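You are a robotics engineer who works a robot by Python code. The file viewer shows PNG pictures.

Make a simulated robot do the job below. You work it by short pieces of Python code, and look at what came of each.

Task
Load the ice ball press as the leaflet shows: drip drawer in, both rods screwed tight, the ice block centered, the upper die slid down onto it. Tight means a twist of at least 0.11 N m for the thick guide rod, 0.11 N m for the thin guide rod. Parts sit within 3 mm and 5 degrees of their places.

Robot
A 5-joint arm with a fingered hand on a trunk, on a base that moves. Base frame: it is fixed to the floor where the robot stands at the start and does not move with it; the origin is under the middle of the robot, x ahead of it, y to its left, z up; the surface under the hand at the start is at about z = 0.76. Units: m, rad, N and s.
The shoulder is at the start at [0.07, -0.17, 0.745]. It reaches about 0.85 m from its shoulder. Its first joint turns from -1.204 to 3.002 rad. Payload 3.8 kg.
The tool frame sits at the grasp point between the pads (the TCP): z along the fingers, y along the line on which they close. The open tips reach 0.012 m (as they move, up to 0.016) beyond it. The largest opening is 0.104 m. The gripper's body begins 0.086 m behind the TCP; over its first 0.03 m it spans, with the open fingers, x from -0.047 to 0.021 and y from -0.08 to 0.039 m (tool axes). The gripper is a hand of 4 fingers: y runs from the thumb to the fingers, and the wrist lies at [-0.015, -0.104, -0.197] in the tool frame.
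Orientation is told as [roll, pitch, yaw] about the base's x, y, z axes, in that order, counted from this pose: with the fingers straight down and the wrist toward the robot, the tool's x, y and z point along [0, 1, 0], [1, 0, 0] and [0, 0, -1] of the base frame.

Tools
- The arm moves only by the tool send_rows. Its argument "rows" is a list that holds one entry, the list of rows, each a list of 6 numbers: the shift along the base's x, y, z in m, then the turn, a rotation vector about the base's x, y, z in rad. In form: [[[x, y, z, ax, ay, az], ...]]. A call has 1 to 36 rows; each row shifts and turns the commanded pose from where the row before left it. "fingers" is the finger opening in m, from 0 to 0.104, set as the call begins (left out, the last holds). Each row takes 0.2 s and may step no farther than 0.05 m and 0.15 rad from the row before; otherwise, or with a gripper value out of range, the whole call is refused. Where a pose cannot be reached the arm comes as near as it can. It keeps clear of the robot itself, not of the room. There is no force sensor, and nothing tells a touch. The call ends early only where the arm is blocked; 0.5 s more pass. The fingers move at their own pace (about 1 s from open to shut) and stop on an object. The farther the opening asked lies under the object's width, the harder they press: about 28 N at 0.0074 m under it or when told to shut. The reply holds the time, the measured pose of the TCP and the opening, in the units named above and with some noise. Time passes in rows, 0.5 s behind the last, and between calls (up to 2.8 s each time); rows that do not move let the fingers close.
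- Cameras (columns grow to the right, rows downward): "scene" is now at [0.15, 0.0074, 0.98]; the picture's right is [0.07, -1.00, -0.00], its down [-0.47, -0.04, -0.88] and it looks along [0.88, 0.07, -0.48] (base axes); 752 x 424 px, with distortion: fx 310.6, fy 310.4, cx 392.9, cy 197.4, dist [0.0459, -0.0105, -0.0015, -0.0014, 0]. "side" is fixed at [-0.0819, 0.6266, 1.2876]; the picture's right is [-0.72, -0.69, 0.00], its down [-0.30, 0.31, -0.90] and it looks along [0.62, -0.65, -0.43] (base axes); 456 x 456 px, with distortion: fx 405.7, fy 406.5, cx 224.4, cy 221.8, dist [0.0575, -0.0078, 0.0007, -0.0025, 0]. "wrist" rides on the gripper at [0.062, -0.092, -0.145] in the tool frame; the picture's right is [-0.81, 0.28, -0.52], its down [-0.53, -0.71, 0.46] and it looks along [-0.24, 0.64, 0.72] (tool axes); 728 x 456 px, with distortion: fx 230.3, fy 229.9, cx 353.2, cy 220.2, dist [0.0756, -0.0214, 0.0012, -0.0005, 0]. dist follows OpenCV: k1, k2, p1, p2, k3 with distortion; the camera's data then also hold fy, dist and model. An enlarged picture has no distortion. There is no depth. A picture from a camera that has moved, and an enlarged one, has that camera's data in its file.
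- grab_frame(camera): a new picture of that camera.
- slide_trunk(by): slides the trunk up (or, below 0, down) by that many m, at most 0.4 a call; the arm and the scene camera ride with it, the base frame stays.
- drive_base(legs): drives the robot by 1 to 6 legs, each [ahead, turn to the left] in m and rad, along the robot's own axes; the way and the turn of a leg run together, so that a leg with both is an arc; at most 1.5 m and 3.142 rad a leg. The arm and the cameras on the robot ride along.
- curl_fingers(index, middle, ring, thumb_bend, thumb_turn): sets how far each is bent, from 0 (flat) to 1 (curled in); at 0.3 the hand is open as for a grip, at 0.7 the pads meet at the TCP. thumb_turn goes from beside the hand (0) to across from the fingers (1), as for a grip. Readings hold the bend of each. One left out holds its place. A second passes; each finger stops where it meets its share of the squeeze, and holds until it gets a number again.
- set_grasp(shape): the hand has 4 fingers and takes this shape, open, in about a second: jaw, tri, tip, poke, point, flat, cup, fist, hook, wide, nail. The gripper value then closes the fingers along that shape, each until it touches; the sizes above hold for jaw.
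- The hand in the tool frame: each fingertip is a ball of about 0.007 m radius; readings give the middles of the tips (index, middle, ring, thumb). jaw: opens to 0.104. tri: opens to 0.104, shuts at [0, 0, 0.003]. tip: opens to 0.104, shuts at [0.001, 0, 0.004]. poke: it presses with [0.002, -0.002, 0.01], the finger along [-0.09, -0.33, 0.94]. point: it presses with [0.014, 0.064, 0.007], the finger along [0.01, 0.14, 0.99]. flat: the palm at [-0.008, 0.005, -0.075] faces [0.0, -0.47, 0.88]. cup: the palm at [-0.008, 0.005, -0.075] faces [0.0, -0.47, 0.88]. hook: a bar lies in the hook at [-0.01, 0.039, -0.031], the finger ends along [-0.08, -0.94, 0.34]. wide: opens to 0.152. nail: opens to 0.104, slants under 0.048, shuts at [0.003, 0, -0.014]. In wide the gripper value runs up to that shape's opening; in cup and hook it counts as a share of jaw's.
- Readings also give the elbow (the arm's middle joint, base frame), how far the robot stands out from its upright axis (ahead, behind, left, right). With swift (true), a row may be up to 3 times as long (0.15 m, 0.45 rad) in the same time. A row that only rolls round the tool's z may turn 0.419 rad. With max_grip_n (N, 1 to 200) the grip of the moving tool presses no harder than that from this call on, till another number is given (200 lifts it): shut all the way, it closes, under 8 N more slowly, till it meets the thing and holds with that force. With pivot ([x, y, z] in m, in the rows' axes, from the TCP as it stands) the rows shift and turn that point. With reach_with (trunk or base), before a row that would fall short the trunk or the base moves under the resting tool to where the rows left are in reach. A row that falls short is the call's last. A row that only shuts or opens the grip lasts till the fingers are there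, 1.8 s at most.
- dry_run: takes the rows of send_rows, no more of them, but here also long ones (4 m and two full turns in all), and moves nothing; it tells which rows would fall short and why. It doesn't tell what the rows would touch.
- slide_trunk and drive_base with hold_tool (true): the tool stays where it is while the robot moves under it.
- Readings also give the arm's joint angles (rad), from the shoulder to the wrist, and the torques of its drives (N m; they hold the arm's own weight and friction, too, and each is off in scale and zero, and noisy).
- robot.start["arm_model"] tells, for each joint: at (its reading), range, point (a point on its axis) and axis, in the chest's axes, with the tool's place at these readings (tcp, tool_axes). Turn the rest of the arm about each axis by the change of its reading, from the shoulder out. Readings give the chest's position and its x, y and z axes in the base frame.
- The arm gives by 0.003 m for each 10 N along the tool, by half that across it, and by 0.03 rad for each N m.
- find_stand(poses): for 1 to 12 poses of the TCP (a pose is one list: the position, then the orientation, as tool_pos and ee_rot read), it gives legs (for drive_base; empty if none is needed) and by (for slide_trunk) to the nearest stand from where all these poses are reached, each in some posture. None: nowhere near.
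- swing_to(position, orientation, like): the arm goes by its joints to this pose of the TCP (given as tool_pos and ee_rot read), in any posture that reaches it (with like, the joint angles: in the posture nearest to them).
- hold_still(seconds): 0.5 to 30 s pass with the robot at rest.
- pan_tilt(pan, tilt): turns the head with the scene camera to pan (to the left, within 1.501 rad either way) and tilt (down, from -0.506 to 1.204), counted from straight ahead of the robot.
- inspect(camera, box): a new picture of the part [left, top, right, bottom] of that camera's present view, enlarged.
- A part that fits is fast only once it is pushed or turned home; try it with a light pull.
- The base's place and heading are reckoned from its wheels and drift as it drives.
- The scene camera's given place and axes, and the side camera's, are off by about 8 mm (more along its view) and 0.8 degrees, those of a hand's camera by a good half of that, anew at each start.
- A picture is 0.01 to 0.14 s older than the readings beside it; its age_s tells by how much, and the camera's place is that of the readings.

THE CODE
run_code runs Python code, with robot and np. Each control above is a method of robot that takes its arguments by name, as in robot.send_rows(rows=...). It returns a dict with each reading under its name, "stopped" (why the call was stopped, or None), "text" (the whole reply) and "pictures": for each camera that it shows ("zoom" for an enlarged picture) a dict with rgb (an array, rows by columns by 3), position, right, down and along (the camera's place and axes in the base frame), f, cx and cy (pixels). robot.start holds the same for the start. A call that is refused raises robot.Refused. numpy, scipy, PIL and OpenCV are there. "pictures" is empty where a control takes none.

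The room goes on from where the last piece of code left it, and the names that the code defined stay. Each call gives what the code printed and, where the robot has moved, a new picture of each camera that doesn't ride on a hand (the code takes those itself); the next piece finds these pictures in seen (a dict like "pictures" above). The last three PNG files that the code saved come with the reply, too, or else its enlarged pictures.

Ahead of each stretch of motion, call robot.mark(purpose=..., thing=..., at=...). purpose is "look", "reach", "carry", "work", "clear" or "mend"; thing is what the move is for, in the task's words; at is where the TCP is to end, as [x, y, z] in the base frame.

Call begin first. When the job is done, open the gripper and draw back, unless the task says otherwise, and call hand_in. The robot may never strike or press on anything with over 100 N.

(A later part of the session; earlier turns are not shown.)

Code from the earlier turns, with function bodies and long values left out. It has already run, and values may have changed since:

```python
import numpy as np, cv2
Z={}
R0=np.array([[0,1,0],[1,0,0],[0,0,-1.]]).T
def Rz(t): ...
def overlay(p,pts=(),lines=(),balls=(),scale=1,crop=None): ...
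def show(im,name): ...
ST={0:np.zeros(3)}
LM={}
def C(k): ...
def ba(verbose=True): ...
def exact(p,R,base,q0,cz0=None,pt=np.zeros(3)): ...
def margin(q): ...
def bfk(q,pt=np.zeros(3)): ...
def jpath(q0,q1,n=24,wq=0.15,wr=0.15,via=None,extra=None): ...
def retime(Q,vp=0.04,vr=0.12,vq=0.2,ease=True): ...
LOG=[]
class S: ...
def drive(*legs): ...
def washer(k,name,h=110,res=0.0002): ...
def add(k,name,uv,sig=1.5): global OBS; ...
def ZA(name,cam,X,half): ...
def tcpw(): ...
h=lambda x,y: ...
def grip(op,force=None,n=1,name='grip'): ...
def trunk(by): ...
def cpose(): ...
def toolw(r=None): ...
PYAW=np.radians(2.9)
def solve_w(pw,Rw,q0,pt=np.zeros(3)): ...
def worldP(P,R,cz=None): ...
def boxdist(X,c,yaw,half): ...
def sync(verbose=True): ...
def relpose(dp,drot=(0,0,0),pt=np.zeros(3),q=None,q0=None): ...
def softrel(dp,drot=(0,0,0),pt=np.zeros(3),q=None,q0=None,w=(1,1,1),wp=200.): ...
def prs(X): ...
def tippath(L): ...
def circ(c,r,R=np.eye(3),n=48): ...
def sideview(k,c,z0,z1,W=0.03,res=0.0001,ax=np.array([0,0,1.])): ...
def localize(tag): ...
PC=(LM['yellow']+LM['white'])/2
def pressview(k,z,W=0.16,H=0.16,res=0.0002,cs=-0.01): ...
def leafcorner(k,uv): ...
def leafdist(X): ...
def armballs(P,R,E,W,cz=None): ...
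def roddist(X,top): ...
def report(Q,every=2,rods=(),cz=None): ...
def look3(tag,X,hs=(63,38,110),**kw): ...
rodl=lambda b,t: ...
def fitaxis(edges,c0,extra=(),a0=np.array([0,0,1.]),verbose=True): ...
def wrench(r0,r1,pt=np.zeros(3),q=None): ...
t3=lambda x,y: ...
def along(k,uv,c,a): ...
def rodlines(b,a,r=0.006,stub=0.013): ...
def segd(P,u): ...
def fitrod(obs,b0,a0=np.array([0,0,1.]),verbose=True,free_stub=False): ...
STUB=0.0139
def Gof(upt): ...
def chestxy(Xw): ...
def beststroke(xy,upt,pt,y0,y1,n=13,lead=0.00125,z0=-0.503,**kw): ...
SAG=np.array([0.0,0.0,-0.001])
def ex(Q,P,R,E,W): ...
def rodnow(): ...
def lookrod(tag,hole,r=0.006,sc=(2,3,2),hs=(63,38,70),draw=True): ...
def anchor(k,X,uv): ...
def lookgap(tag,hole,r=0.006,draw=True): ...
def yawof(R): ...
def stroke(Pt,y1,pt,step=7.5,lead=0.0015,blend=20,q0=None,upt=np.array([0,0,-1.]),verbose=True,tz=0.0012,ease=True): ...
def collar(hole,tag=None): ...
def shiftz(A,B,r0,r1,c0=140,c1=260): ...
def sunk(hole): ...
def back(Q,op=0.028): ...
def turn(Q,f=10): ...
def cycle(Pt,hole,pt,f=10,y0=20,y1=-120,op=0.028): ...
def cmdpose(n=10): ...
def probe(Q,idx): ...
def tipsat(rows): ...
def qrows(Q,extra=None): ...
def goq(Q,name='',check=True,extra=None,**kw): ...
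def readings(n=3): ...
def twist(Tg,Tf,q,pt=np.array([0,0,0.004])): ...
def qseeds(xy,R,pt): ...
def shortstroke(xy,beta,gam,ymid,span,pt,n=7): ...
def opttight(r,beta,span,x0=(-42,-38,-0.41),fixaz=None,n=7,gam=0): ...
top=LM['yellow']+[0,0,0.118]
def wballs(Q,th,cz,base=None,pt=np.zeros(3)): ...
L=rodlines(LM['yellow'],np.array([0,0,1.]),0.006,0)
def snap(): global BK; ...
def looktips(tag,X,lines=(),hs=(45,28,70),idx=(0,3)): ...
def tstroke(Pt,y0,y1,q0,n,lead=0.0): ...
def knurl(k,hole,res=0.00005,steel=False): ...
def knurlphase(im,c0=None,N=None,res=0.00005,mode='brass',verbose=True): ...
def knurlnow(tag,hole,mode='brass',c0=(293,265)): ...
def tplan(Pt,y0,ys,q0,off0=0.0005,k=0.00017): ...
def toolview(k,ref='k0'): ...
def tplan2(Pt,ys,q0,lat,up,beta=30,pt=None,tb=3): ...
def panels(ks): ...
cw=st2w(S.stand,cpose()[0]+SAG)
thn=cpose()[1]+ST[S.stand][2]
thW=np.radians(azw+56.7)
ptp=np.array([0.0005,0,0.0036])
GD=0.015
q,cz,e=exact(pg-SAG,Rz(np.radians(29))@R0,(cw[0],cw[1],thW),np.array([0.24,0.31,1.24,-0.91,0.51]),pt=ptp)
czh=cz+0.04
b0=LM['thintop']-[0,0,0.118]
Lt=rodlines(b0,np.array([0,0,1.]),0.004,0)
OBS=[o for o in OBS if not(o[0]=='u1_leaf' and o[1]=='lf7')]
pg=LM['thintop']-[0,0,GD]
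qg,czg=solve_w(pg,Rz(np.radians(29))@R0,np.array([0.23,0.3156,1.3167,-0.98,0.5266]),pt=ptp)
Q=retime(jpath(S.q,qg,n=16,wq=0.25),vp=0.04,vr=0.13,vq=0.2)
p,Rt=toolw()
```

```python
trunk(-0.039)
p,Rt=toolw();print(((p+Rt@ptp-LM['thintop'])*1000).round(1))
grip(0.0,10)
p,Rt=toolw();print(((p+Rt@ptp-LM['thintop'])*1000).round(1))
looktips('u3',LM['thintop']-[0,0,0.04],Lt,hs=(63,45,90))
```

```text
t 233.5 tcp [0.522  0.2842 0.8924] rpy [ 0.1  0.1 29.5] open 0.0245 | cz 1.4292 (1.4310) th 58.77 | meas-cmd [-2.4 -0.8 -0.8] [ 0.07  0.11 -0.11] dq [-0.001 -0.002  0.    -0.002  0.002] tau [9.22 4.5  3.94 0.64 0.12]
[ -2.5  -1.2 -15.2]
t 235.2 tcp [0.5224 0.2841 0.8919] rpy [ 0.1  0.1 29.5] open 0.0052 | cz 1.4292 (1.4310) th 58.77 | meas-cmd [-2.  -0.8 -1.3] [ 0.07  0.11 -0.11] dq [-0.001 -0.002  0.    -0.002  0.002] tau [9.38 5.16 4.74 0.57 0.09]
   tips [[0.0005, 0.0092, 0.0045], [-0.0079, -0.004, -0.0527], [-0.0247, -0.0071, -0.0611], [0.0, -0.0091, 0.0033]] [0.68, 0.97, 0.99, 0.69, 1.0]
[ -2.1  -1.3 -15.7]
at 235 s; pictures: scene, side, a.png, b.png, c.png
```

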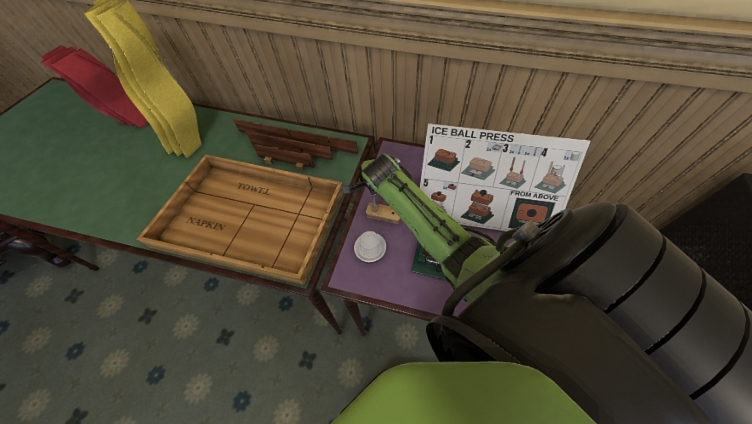

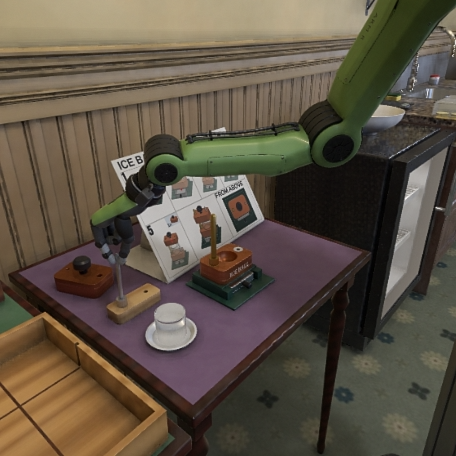

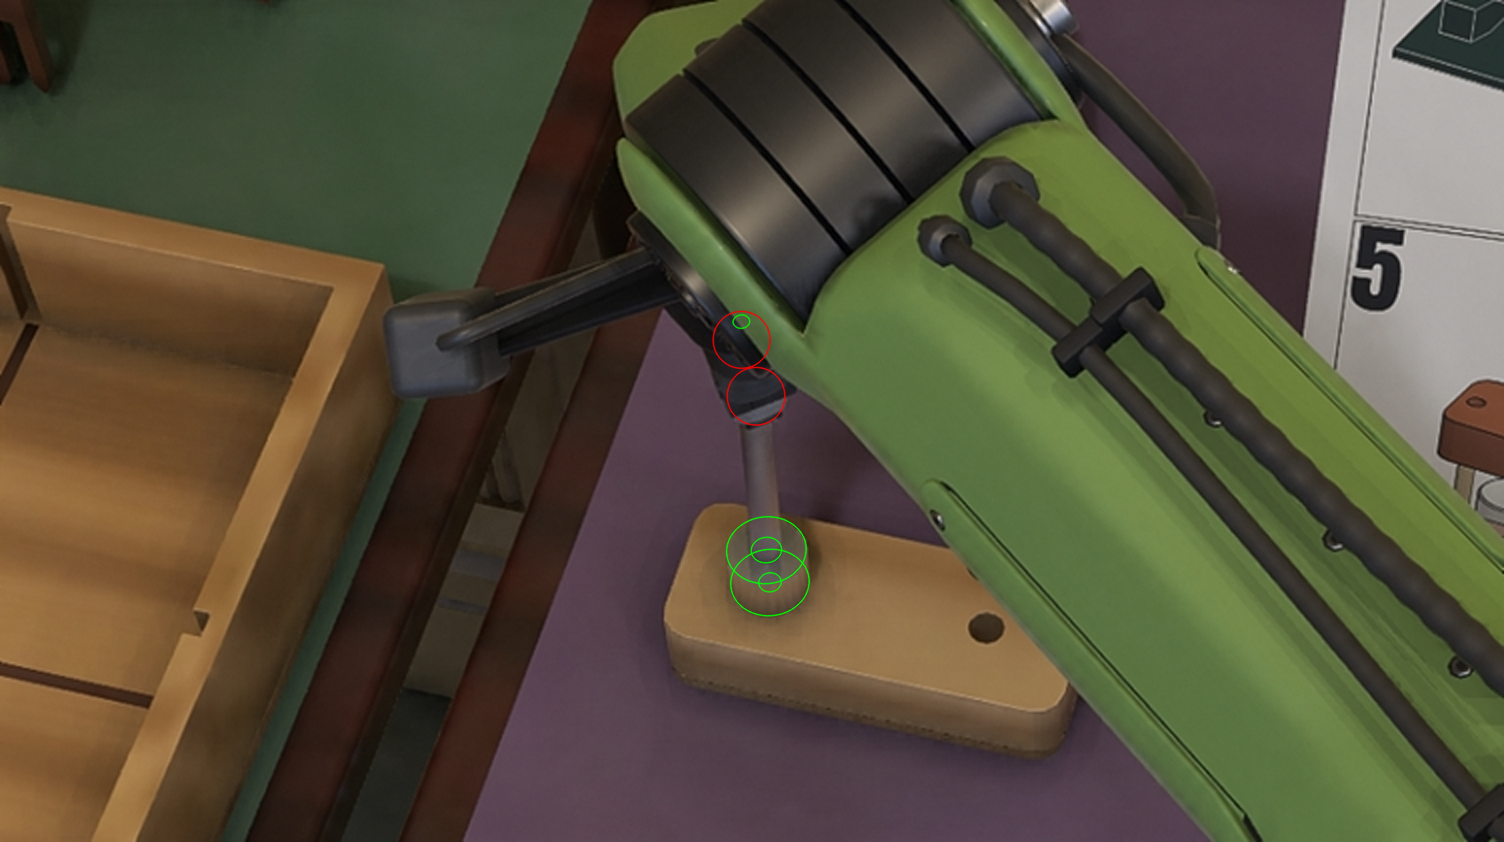

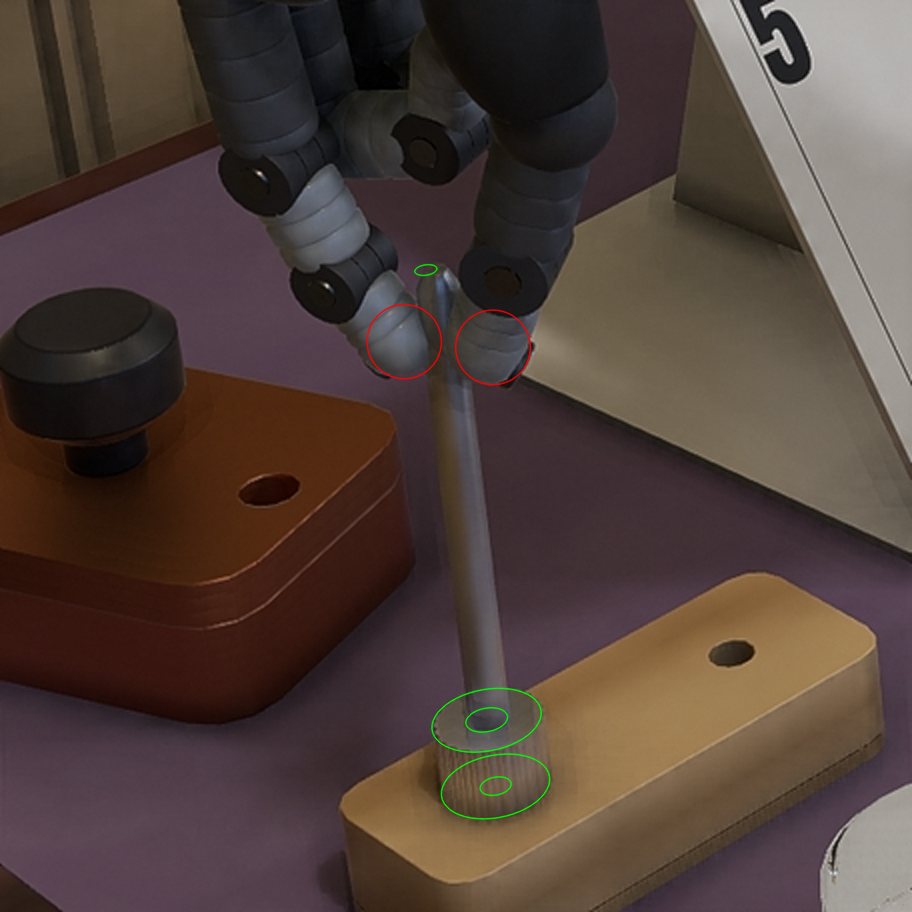

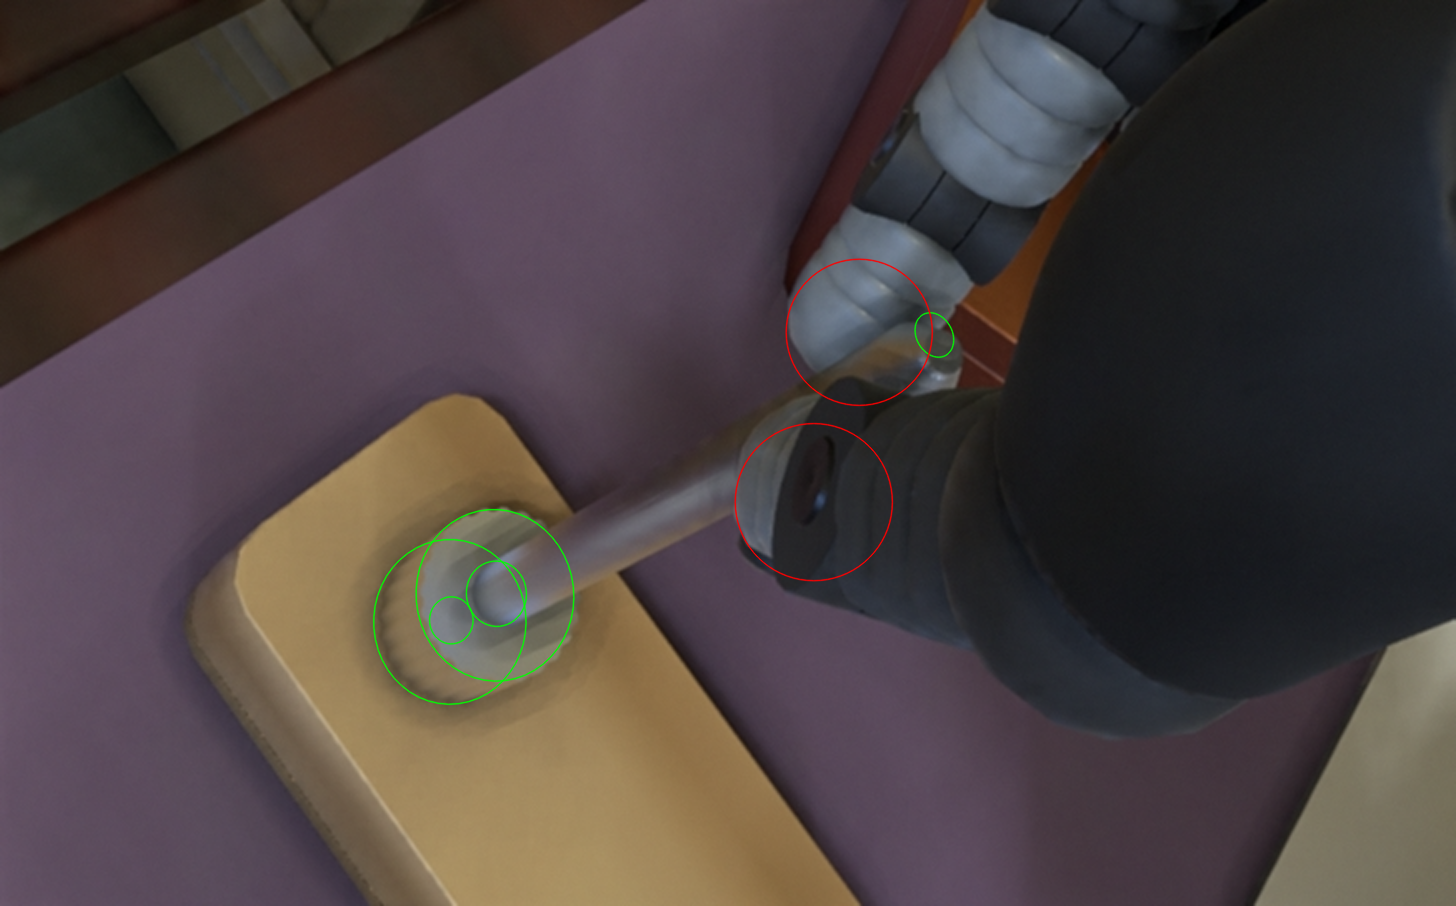

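```python
robot.mark(purpose='carry',thing='thin guide rod',at=[0.462,0.004,0.937])
trunk(0.04)
print(S.r['fingertips'])
p,Rt=toolw();pp=p+Rt@ptp;print(pp)
Lh=rodlines(pp-[0,0,0.1025],np.array([0,0,1.]),0.004,STUB)
looktips('u4',pp-[0,0,0.06],Lh,hs=(63,45,110))
v=chestxy(LM['white']);print(v,np.hypot(*v[:2]),np.degrees(np.arctan2(v[1],v[0])))
zs_,qs_,b_=beststroke(v[:2],np.array([0,0,-1.]),ptp,18,-120);print(zs_);print('dz',(b_[:,2]*2.5).round(1),'\nb',(b_[:,3]*5).round(1),'\ng',(b_[:,4]*3).round(1),[round(margin(q),2) for q in qs_])
```

```text
t 236.3 tcp [0.5226 0.2856 0.9337] rpy [ 0.1  0.1 29.5] open 0.0049 | cz 1.4692 (1.4687) th 58.77 | meas-cmd [-2.   0.7  0.5] [ 0.07  0.11 -0.11] dq [-0.003  0.     0.009 -0.009  0.004] tau [9.97 5.23 4.6  0.56 0.09]
[[0.0005, 0.0092, 0.0045], [-0.0083, -0.0022, -0.0582], [-0.0252, -0.0051, -0.0648], [0.0, -0.0085, 0.003]]
[0.5272 0.2798 0.9301]
[ 0.2835 -0.4313 -0.6417] 0.5160859240833584 -56.683338208212874
-0.5022089122052003
dz [-0.4  0.2  0.3  0.1  0.   0.   0.   0.  -0.  -0.  -0.   0.   0. ] 
b [ 1.9 -0.4  0.5  0.7  0.2 -0.1 -0.1  0.  -0.   0.   0.1 -0.  -0.8] 
g [ 1.1 -0.8 -1.6 -1.1 -0.4  0.2  0.4  0.2 -0.2 -0.5 -0.5  0.1  1.1] [np.float64(0.19), np.float64(0.19), np.float64(0.21), np.float64(0.26), np.float64(0.31), np.float64(0.38), np.float64(0.46), np.float64(0.48), np.float64(0.49), np.float64(0.41), np.float64(0.27), np.float64(0.14), np.float64(0.04)]
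at 236 s; pictures: scene, side, a.png, b.png, c.png
```

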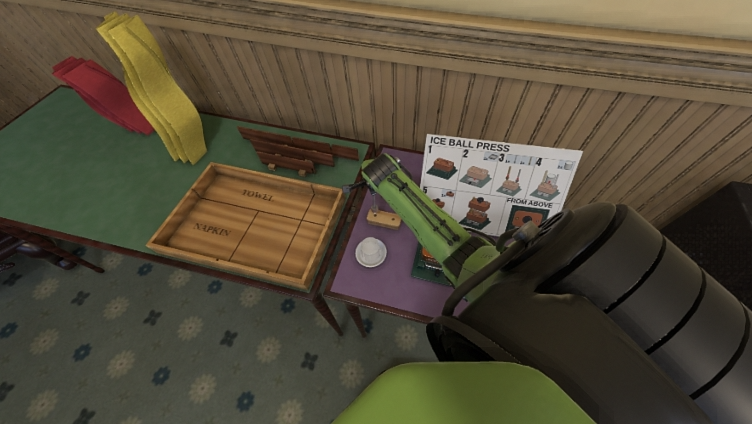

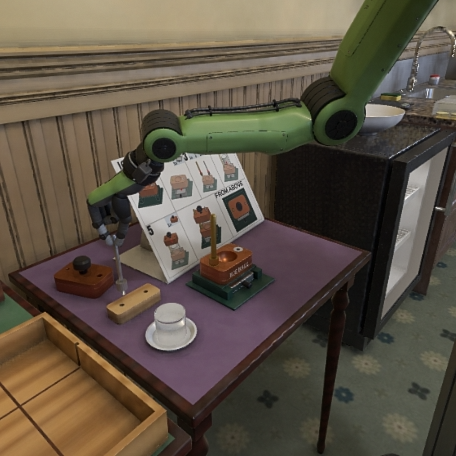

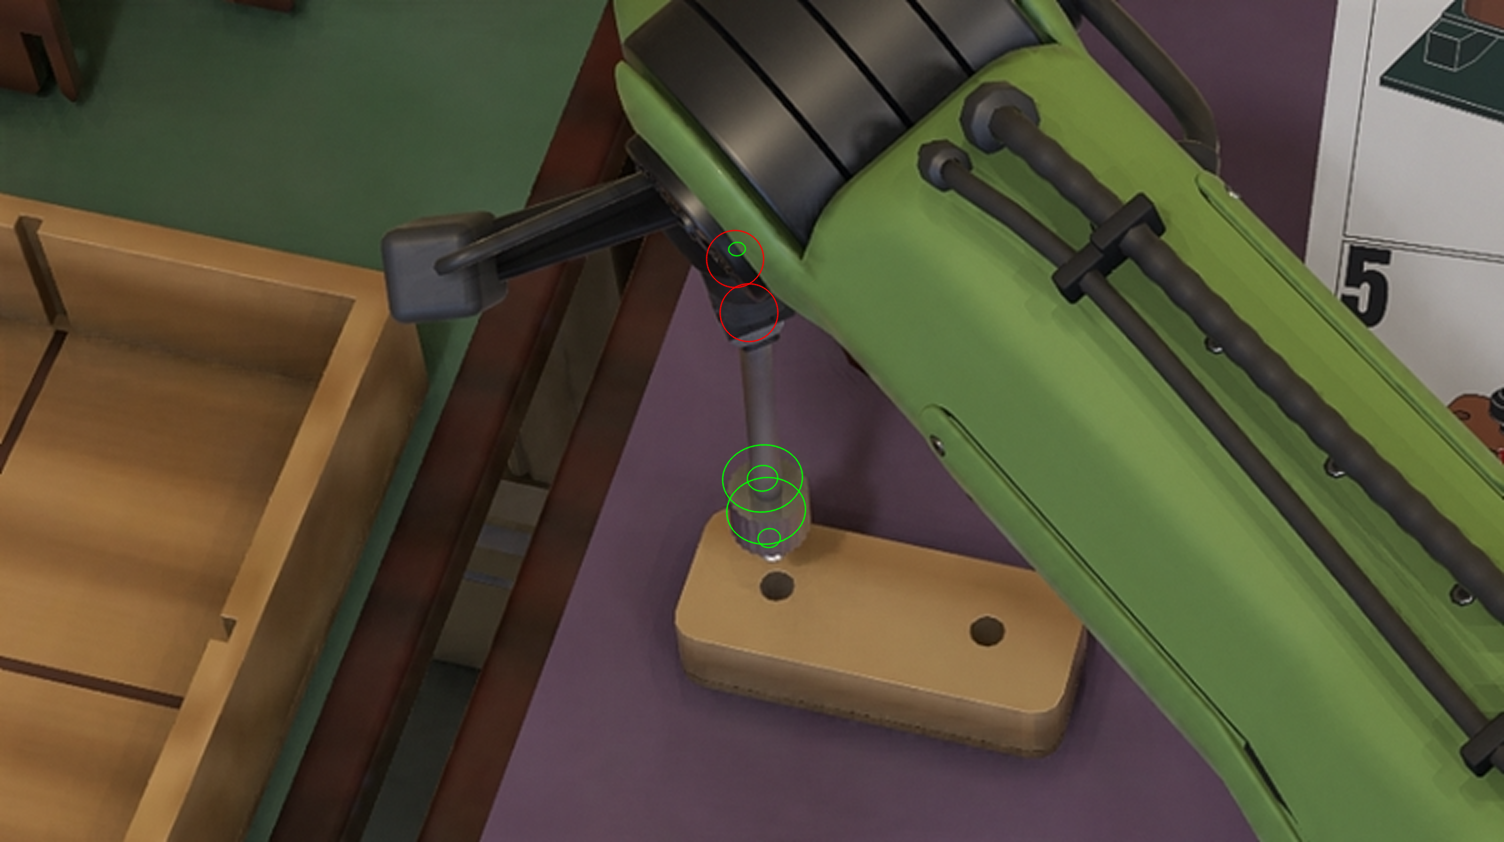

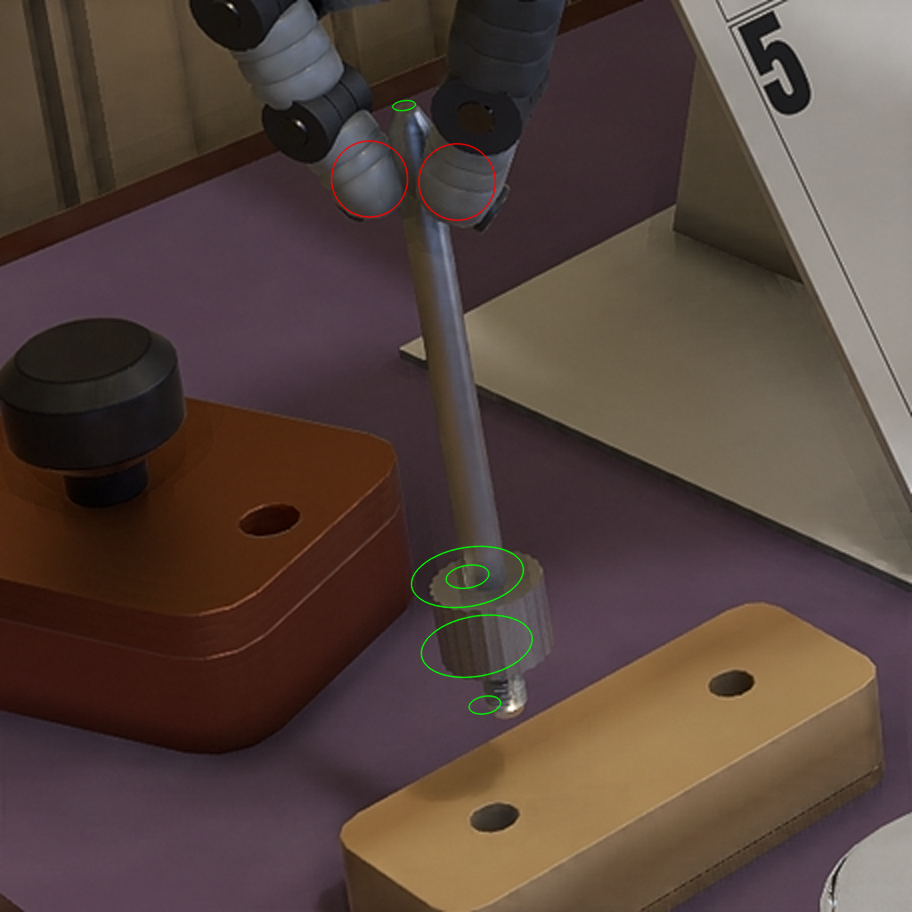

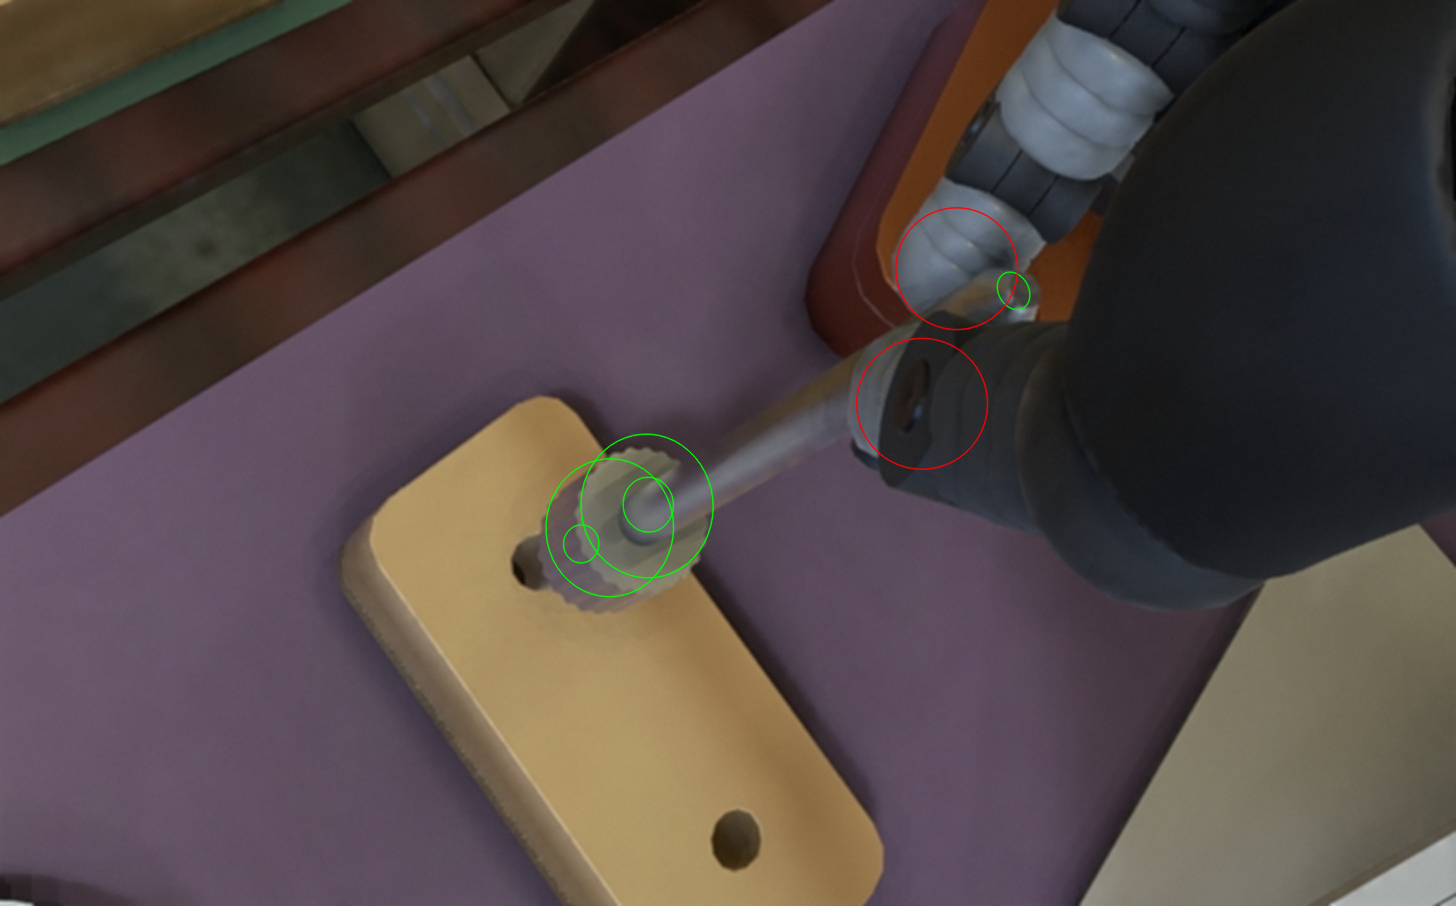

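```python
A=cv2.resize(Z['u4_sd']['rgb'][260:370,195:295],None,fx=6,fy=6,interpolation=cv2.INTER_CUBIC)
B=cv2.resize(Z['u4_w']['rgb'][205:315,255:365],None,fx=6,fy=6,interpolation=cv2.INTER_CUBIC)
D=cv2.resize(Z['u4_sc']['rgb'][190:300,335:435],None,fx=6,fy=6,interpolation=cv2.INTER_CUBIC)
show(np.clip(np.hstack([A,B,D]).astype(float)*1.7,0,255).astype(np.uint8),'a.png')
```

```text
at 236 s; pictures: a.png
```

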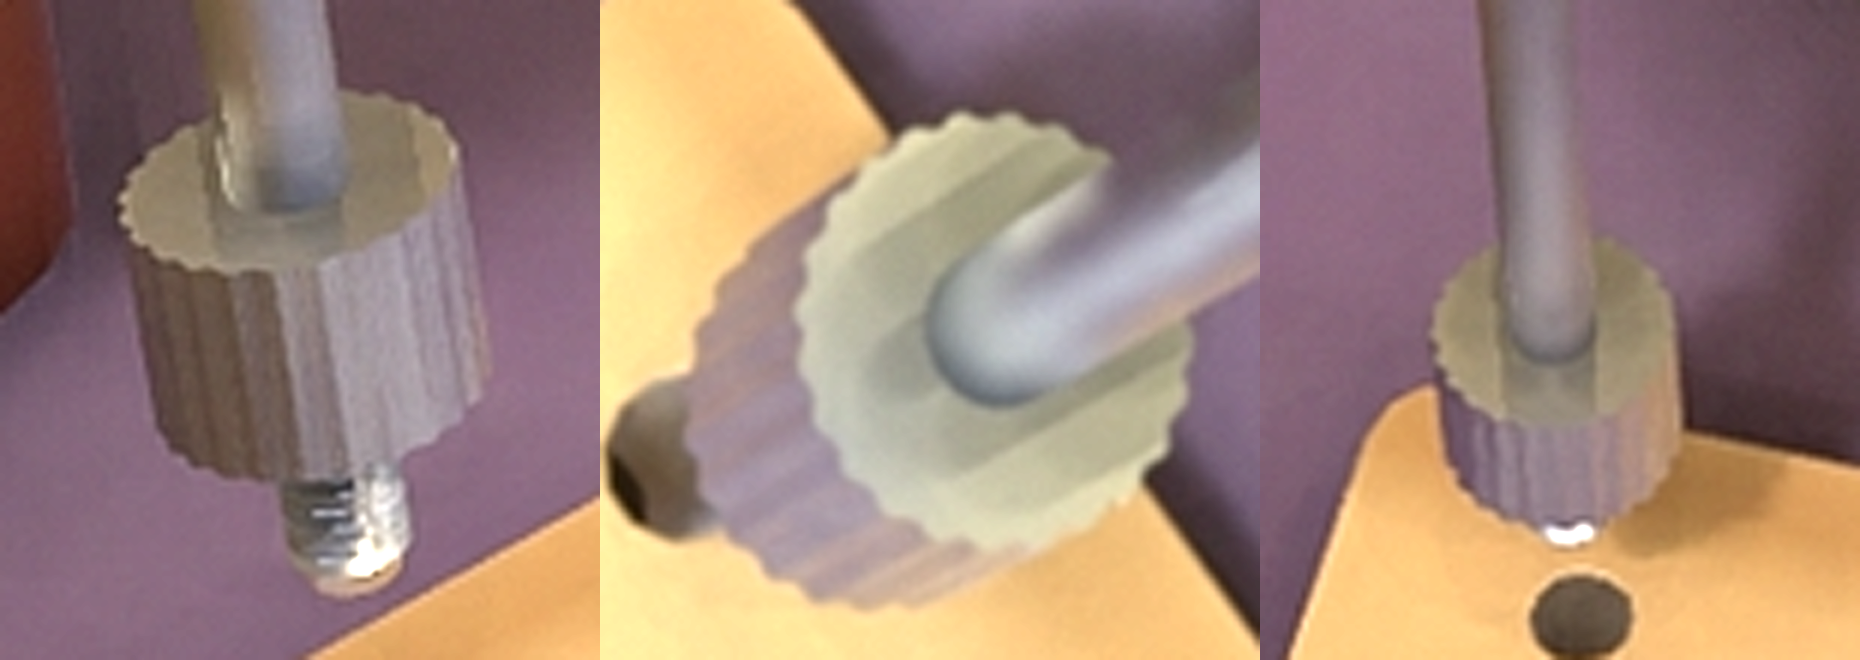

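```python
s6=lambda x,y,x0,y0,ox=0:((x-ox+0.5)/6-0.5+x0,(y+0.5)/6-0.5+y0)
ob=[('u4_sd',s6(289,181,195,260),'p',0.016,0),('u4_sd',h(411,110),'p',0.118,0),
    ('u4_w',s6(995,331,255,205,600),'p',0.016,0),('u4_w',h(1022,298),'p',0.118,0),
    ('u4_sc',s6(1553,328,335,190,1260),'p',0.016,0)]
b,a=fitrod(ob,pp-[0,0,0.1025]);p,Rt=toolw();RB=Rt.T@(b-p);RA=Rt.T@a;print(b,a,RB,RA,'at pinch',RB+RA*((0.0036-RB[2])/RA[2]))
pin=np.array([0.0003,0.0,0.0036])
upt=(pin-RB)/np.linalg.norm(pin-RB);print(upt,np.linalg.norm(pin-RB))
G=Gof(upt)
for y in(25,20,15,10,0,-10):
    q,cz=solve_w(LM['white']+[0,0,0.0037+0.103],Rz(np.radians(y)+cpose()[1]+ST[S.stand][2])@G,qs_[0],pt=pin);print(y,q.round(2),'cz %.4f'%cz,'zrel %.4f'%bfk(q[None],pin)[0][0,2],round(margin(q),2))
```

```text
res [-0.5  0.2 -0.6 -0.6  0.1  0.9 -0.1  0.3 -0.  -0.1  0. ] stub 0.0139
[0.5245 0.2776 0.8264] [0.032  0.0069 0.9995] [-0.0004 -0.0033  0.1073] [-0.0074  0.0303 -0.9995] at pinch [-0.0011 -0.0001  0.0036]
[ 0.0065  0.0317 -0.9995] 0.10375204221743059
25 [-1.    1.38  1.71  0.14  1.03] cz 1.4283 zrel -0.4940 0.16
20 [-0.98  1.34  1.73  0.07  1.06] cz 1.4327 zrel -0.4985 0.17
15 [-0.96  1.3   1.75 -0.    1.09] cz 1.4370 zrel -0.5028 0.19
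10 [-0.94  1.26  1.77 -0.08  1.12] cz 1.4412 zrel -0.5070 0.21
0 [-0.9   1.17  1.81 -0.23  1.17] cz 1.4491 zrel -0.5149 0.26
-10 [-0.84  1.07  1.83 -0.38  1.21] cz 1.4576 zrel -0.5233 0.31
at 236 s; pictures: none, as the robot has not moved
```

```python
thn=cpose()[1]+ST[S.stand][2]
qI,czI=solve_w(LM['white']+[0,0,0.0037+0.1037],Rz(np.radians(15)+thn)@G,qs_[0],pt=pin);print(qI,czI,S.cz)
tipT=RB-upt*STUB
def ex_(Q,P,R,E,W):
    Pw,Rw=worldP(P,R);tp=Pw+Rw@tipT;up_=Rw@upt
    seg=np.stack([Pw+Rw@(tipT*(1-f)+pin*f) for f in(0,0.3,0.6,1)],1)
    d=np.linalg.norm(seg[...,:2]-LM['yellow'][:2],axis=-1).min(1)
    bd=boxdist(tp,np.r_[PC[:2],0.79],PYAW,np.array([0.04,0.058,0.0365]))
    return np.r_[0.25*up_[:,:2].ravel(),3*np.maximum(0,0.048-d),3*np.maximum(0,0.02-bd),3*np.maximum(0,0.812-tp[:,2])]
Qp=jpath(S.q,qI,n=16,wq=0.15,extra=ex_)
Q=retime(Qp,vp=0.03,vr=0.10,vq=0.16)
P,R,_,E,W=bfk(Q);X,r,Pw,Rw=armballs(P,R,E,W)
for i in range(len(Q)):
    tp=Pw[i]+Rw[i]@tipT;print(i,tp,'lean',np.degrees((Rw[i]@upt)[:2]).round(1),'yaw %.0f'%np.degrees(yawof(Rw[i])),'thick %.3f'%np.linalg.norm(tp[:2]-top[:2]),'hand-thick %.3f'%(roddist(X[i],top)-r).min(),'leaf %.3f %.3f'%((leafdist(X[i])-r).min(),leafdist(tp)),Q[i].round(2))
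```

```text
[-0.9585  1.2998  1.7502 -0.0047  1.0938] 1.4377454082343863 1.4692
0 [0.5264 0.2765 0.811 ] lean [1.4 1.2] yaw 29 thick 0.200 hand-thick 0.156 leaf 0.125 0.132 [ 0.23  0.32  1.32 -0.98  0.53]
1 [0.5266 0.2637 0.8117] lean [0.8 0.6] yaw 28 thick 0.188 hand-thick 0.145 leaf 0.115 0.120 [ 0.18  0.34  1.37 -0.98  0.56]
2 [0.5244 0.2367 0.8119] lean [0.1 0.1] yaw 26 thick 0.163 hand-thick 0.120 leaf 0.101 0.096 [ 0.09  0.38  1.46 -0.99  0.64]
3 [0.5209 0.2091 0.8119] lean [-0.2 -0.1] yaw 24 thick 0.136 hand-thick 0.094 leaf 0.093 0.075 [ 0.01  0.42  1.54 -1.    0.71]
4 [0.5171 0.1814 0.8121] lean [-0.6 -0.1] yaw 22 thick 0.110 hand-thick 0.067 leaf 0.082 0.058 [-0.07  0.46  1.61 -1.    0.79]
5 [0.5142 0.1537 0.8135] lean [-1.3 -0.2] yaw 21 thick 0.086 hand-thick 0.042 leaf 0.080 0.053 [-0.16  0.52  1.67 -0.99  0.86]
6 [0.5131 0.1264 0.8174] lean [-2.3 -0.5] yaw 21 thick 0.067 hand-thick 0.022 leaf 0.087 0.058 [-0.25  0.58  1.73 -0.96  0.94]
7 [0.5166 0.1002 0.8256] lean [-3.9 -0.9] yaw 23 thick 0.059 hand-thick 0.011 leaf 0.094 0.062 [-0.36  0.67  1.78 -0.9   1.02]
8 [0.5142 0.0766 0.8373] lean [-5.  -1.4] yaw 28 thick 0.057 hand-thick 0.024 leaf 0.108 0.072 [-0.49  0.79  1.85 -0.81  1.11]
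9 [0.5044 0.0607 0.8444] lean [-4.7 -1.7] yaw 33 thick 0.054 hand-thick 0.040 leaf 0.122 0.086 [-0.6   0.89  1.88 -0.71  1.17]
10 [0.493  0.0488 0.8458] lean [-3.8 -1.7] yaw 38 thick 0.052 hand-thick 0.049 leaf 0.133 0.097 [-0.69  0.98  1.89 -0.61  1.21]
11 [0.4844 0.0393 0.8461] lean [-2.8 -1.5] yaw 44 thick 0.055 hand-thick 0.046 leaf 0.141 0.106 [-0.76  1.04  1.89 -0.52  1.22]
12 [0.4781 0.0316 0.8462] lean [-2.  -1.2] yaw 49 thick 0.060 hand-thick 0.045 leaf 0.147 0.112 [-0.81  1.11  1.87 -0.42  1.22]
13 [0.4733 0.025  0.8463] lean [-1.3 -0.8] yaw 54 thick 0.065 hand-thick 0.044 leaf 0.152 0.117 [-0.85  1.16  1.85 -0.33  1.21]
14 [0.4695 0.019  0.8463] lean [-0.8 -0.5] yaw 60 thick 0.070 hand-thick 0.045 leaf 0.156 0.121 [-0.89  1.2   1.82 -0.24  1.18]
15 [0.4664 0.0131 0.8465] lean [-0.4 -0.3] yaw 65 thick 0.076 hand-thick 0.046 leaf 0.161 0.124 [-0.92  1.24  1.8  -0.14  1.15]
16 [0.4637 0.0073 0.8471] lean [-0.1 -0.1] yaw 70 thick 0.081 hand-thick 0.049 leaf 0.165 0.127 [-0.94  1.28  1.77 -0.05  1.11]
17 [0.4624 0.0045 0.8477] lean [0. 0.] yaw 73 thick 0.084 hand-thick 0.050 leaf 0.167 0.129 [-0.96  1.3   1.75 -0.    1.09]
at 236 s; pictures: none, as the robot has not moved
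```

```python
def ex2(Q,P,R,E,W):
    X,r,Pw,Rw=armballs(P,R,E,W);return np.r_[ex_(Q,P,R,E,W),3*np.maximum(0,0.03-(roddist(X[:,:7],top)-r[:7])).ravel()]
Qp=jpath(S.q,qI,n=16,wq=0.15,extra=ex2,via=Qp)
Q=retime(Qp,vp=0.03,vr=0.10,vq=0.16)
P,R,_,E,W=bfk(Q);X,r,Pw,Rw=armballs(P,R,E,W);tp=Pw+Rw@tipT
print(tp.round(3).tolist());cl=(roddist(X,top)-r).min(1);print(cl.round(3),np.degrees(np.linalg.norm((Rw@upt)[:,:2],axis=1)).round(1),leafdist(tp).min(),np.linalg.norm(tp[:,:2]-top[:2],axis=1).min())
assert cl.min()>0.024 and leafdist(tp).min()>0.03
goq(Q,'carry thin')
print(S.r['fingertips'])
lookrod('u5','white',r=0.004,hs=(63,38,80))
```

```text
[[0.526, 0.276, 0.811], [0.528, 0.263, 0.812], [0.529, 0.235, 0.812], [0.529, 0.206, 0.812], [0.528, 0.176, 0.812], [0.529, 0.147, 0.814], [0.533, 0.119, 0.82], [0.534, 0.09, 0.823], [0.521, 0.068, 0.83], [0.515, 0.055, 0.838], [0.505, 0.046, 0.844], [0.495, 0.038, 0.846], [0.487, 0.03, 0.846], [0.48, 0.024, 0.846], [0.474, 0.018, 0.846], [0.469, 0.013, 0.846], [0.465, 0.007, 0.847], [0.462, 0.004, 0.848]]
[0.156 0.145 0.12  0.093 0.067 0.043 0.029 0.028 0.033 0.046 0.056 0.055 0.052 0.049 0.048 0.048 0.049 0.05 ] [1.9 1.  0.2 0.2 0.7 1.5 3.  4.3 4.9 5.1 4.5 3.5 2.5 1.7 1.  0.5 0.2 0. ] 0.04028505812891015 0.06266806870379102
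t 240.1 tcp [0.4593 0.0083 0.9698] rpy [ 0.5 -1.7 73.9] open 0.0053 | cz 1.4692 (1.4702) th 58.77 | meas-cmd [-1.6 -1.6 -0.2] [-0.13  0.12  0.15] dq [-0.003  0.004  0.004 -0.004  0.002] tau [-0.52  8.02  0.34  0.45  0.1 ]
[[0.0005, 0.0092, 0.0045], [-0.0083, -0.0022, -0.0582], [-0.0252, -0.0051, -0.0648], [0.0005, -0.0077, 0.0024]]
at 240 s; pictures: scene, side, a.png, b.png, c.png
```

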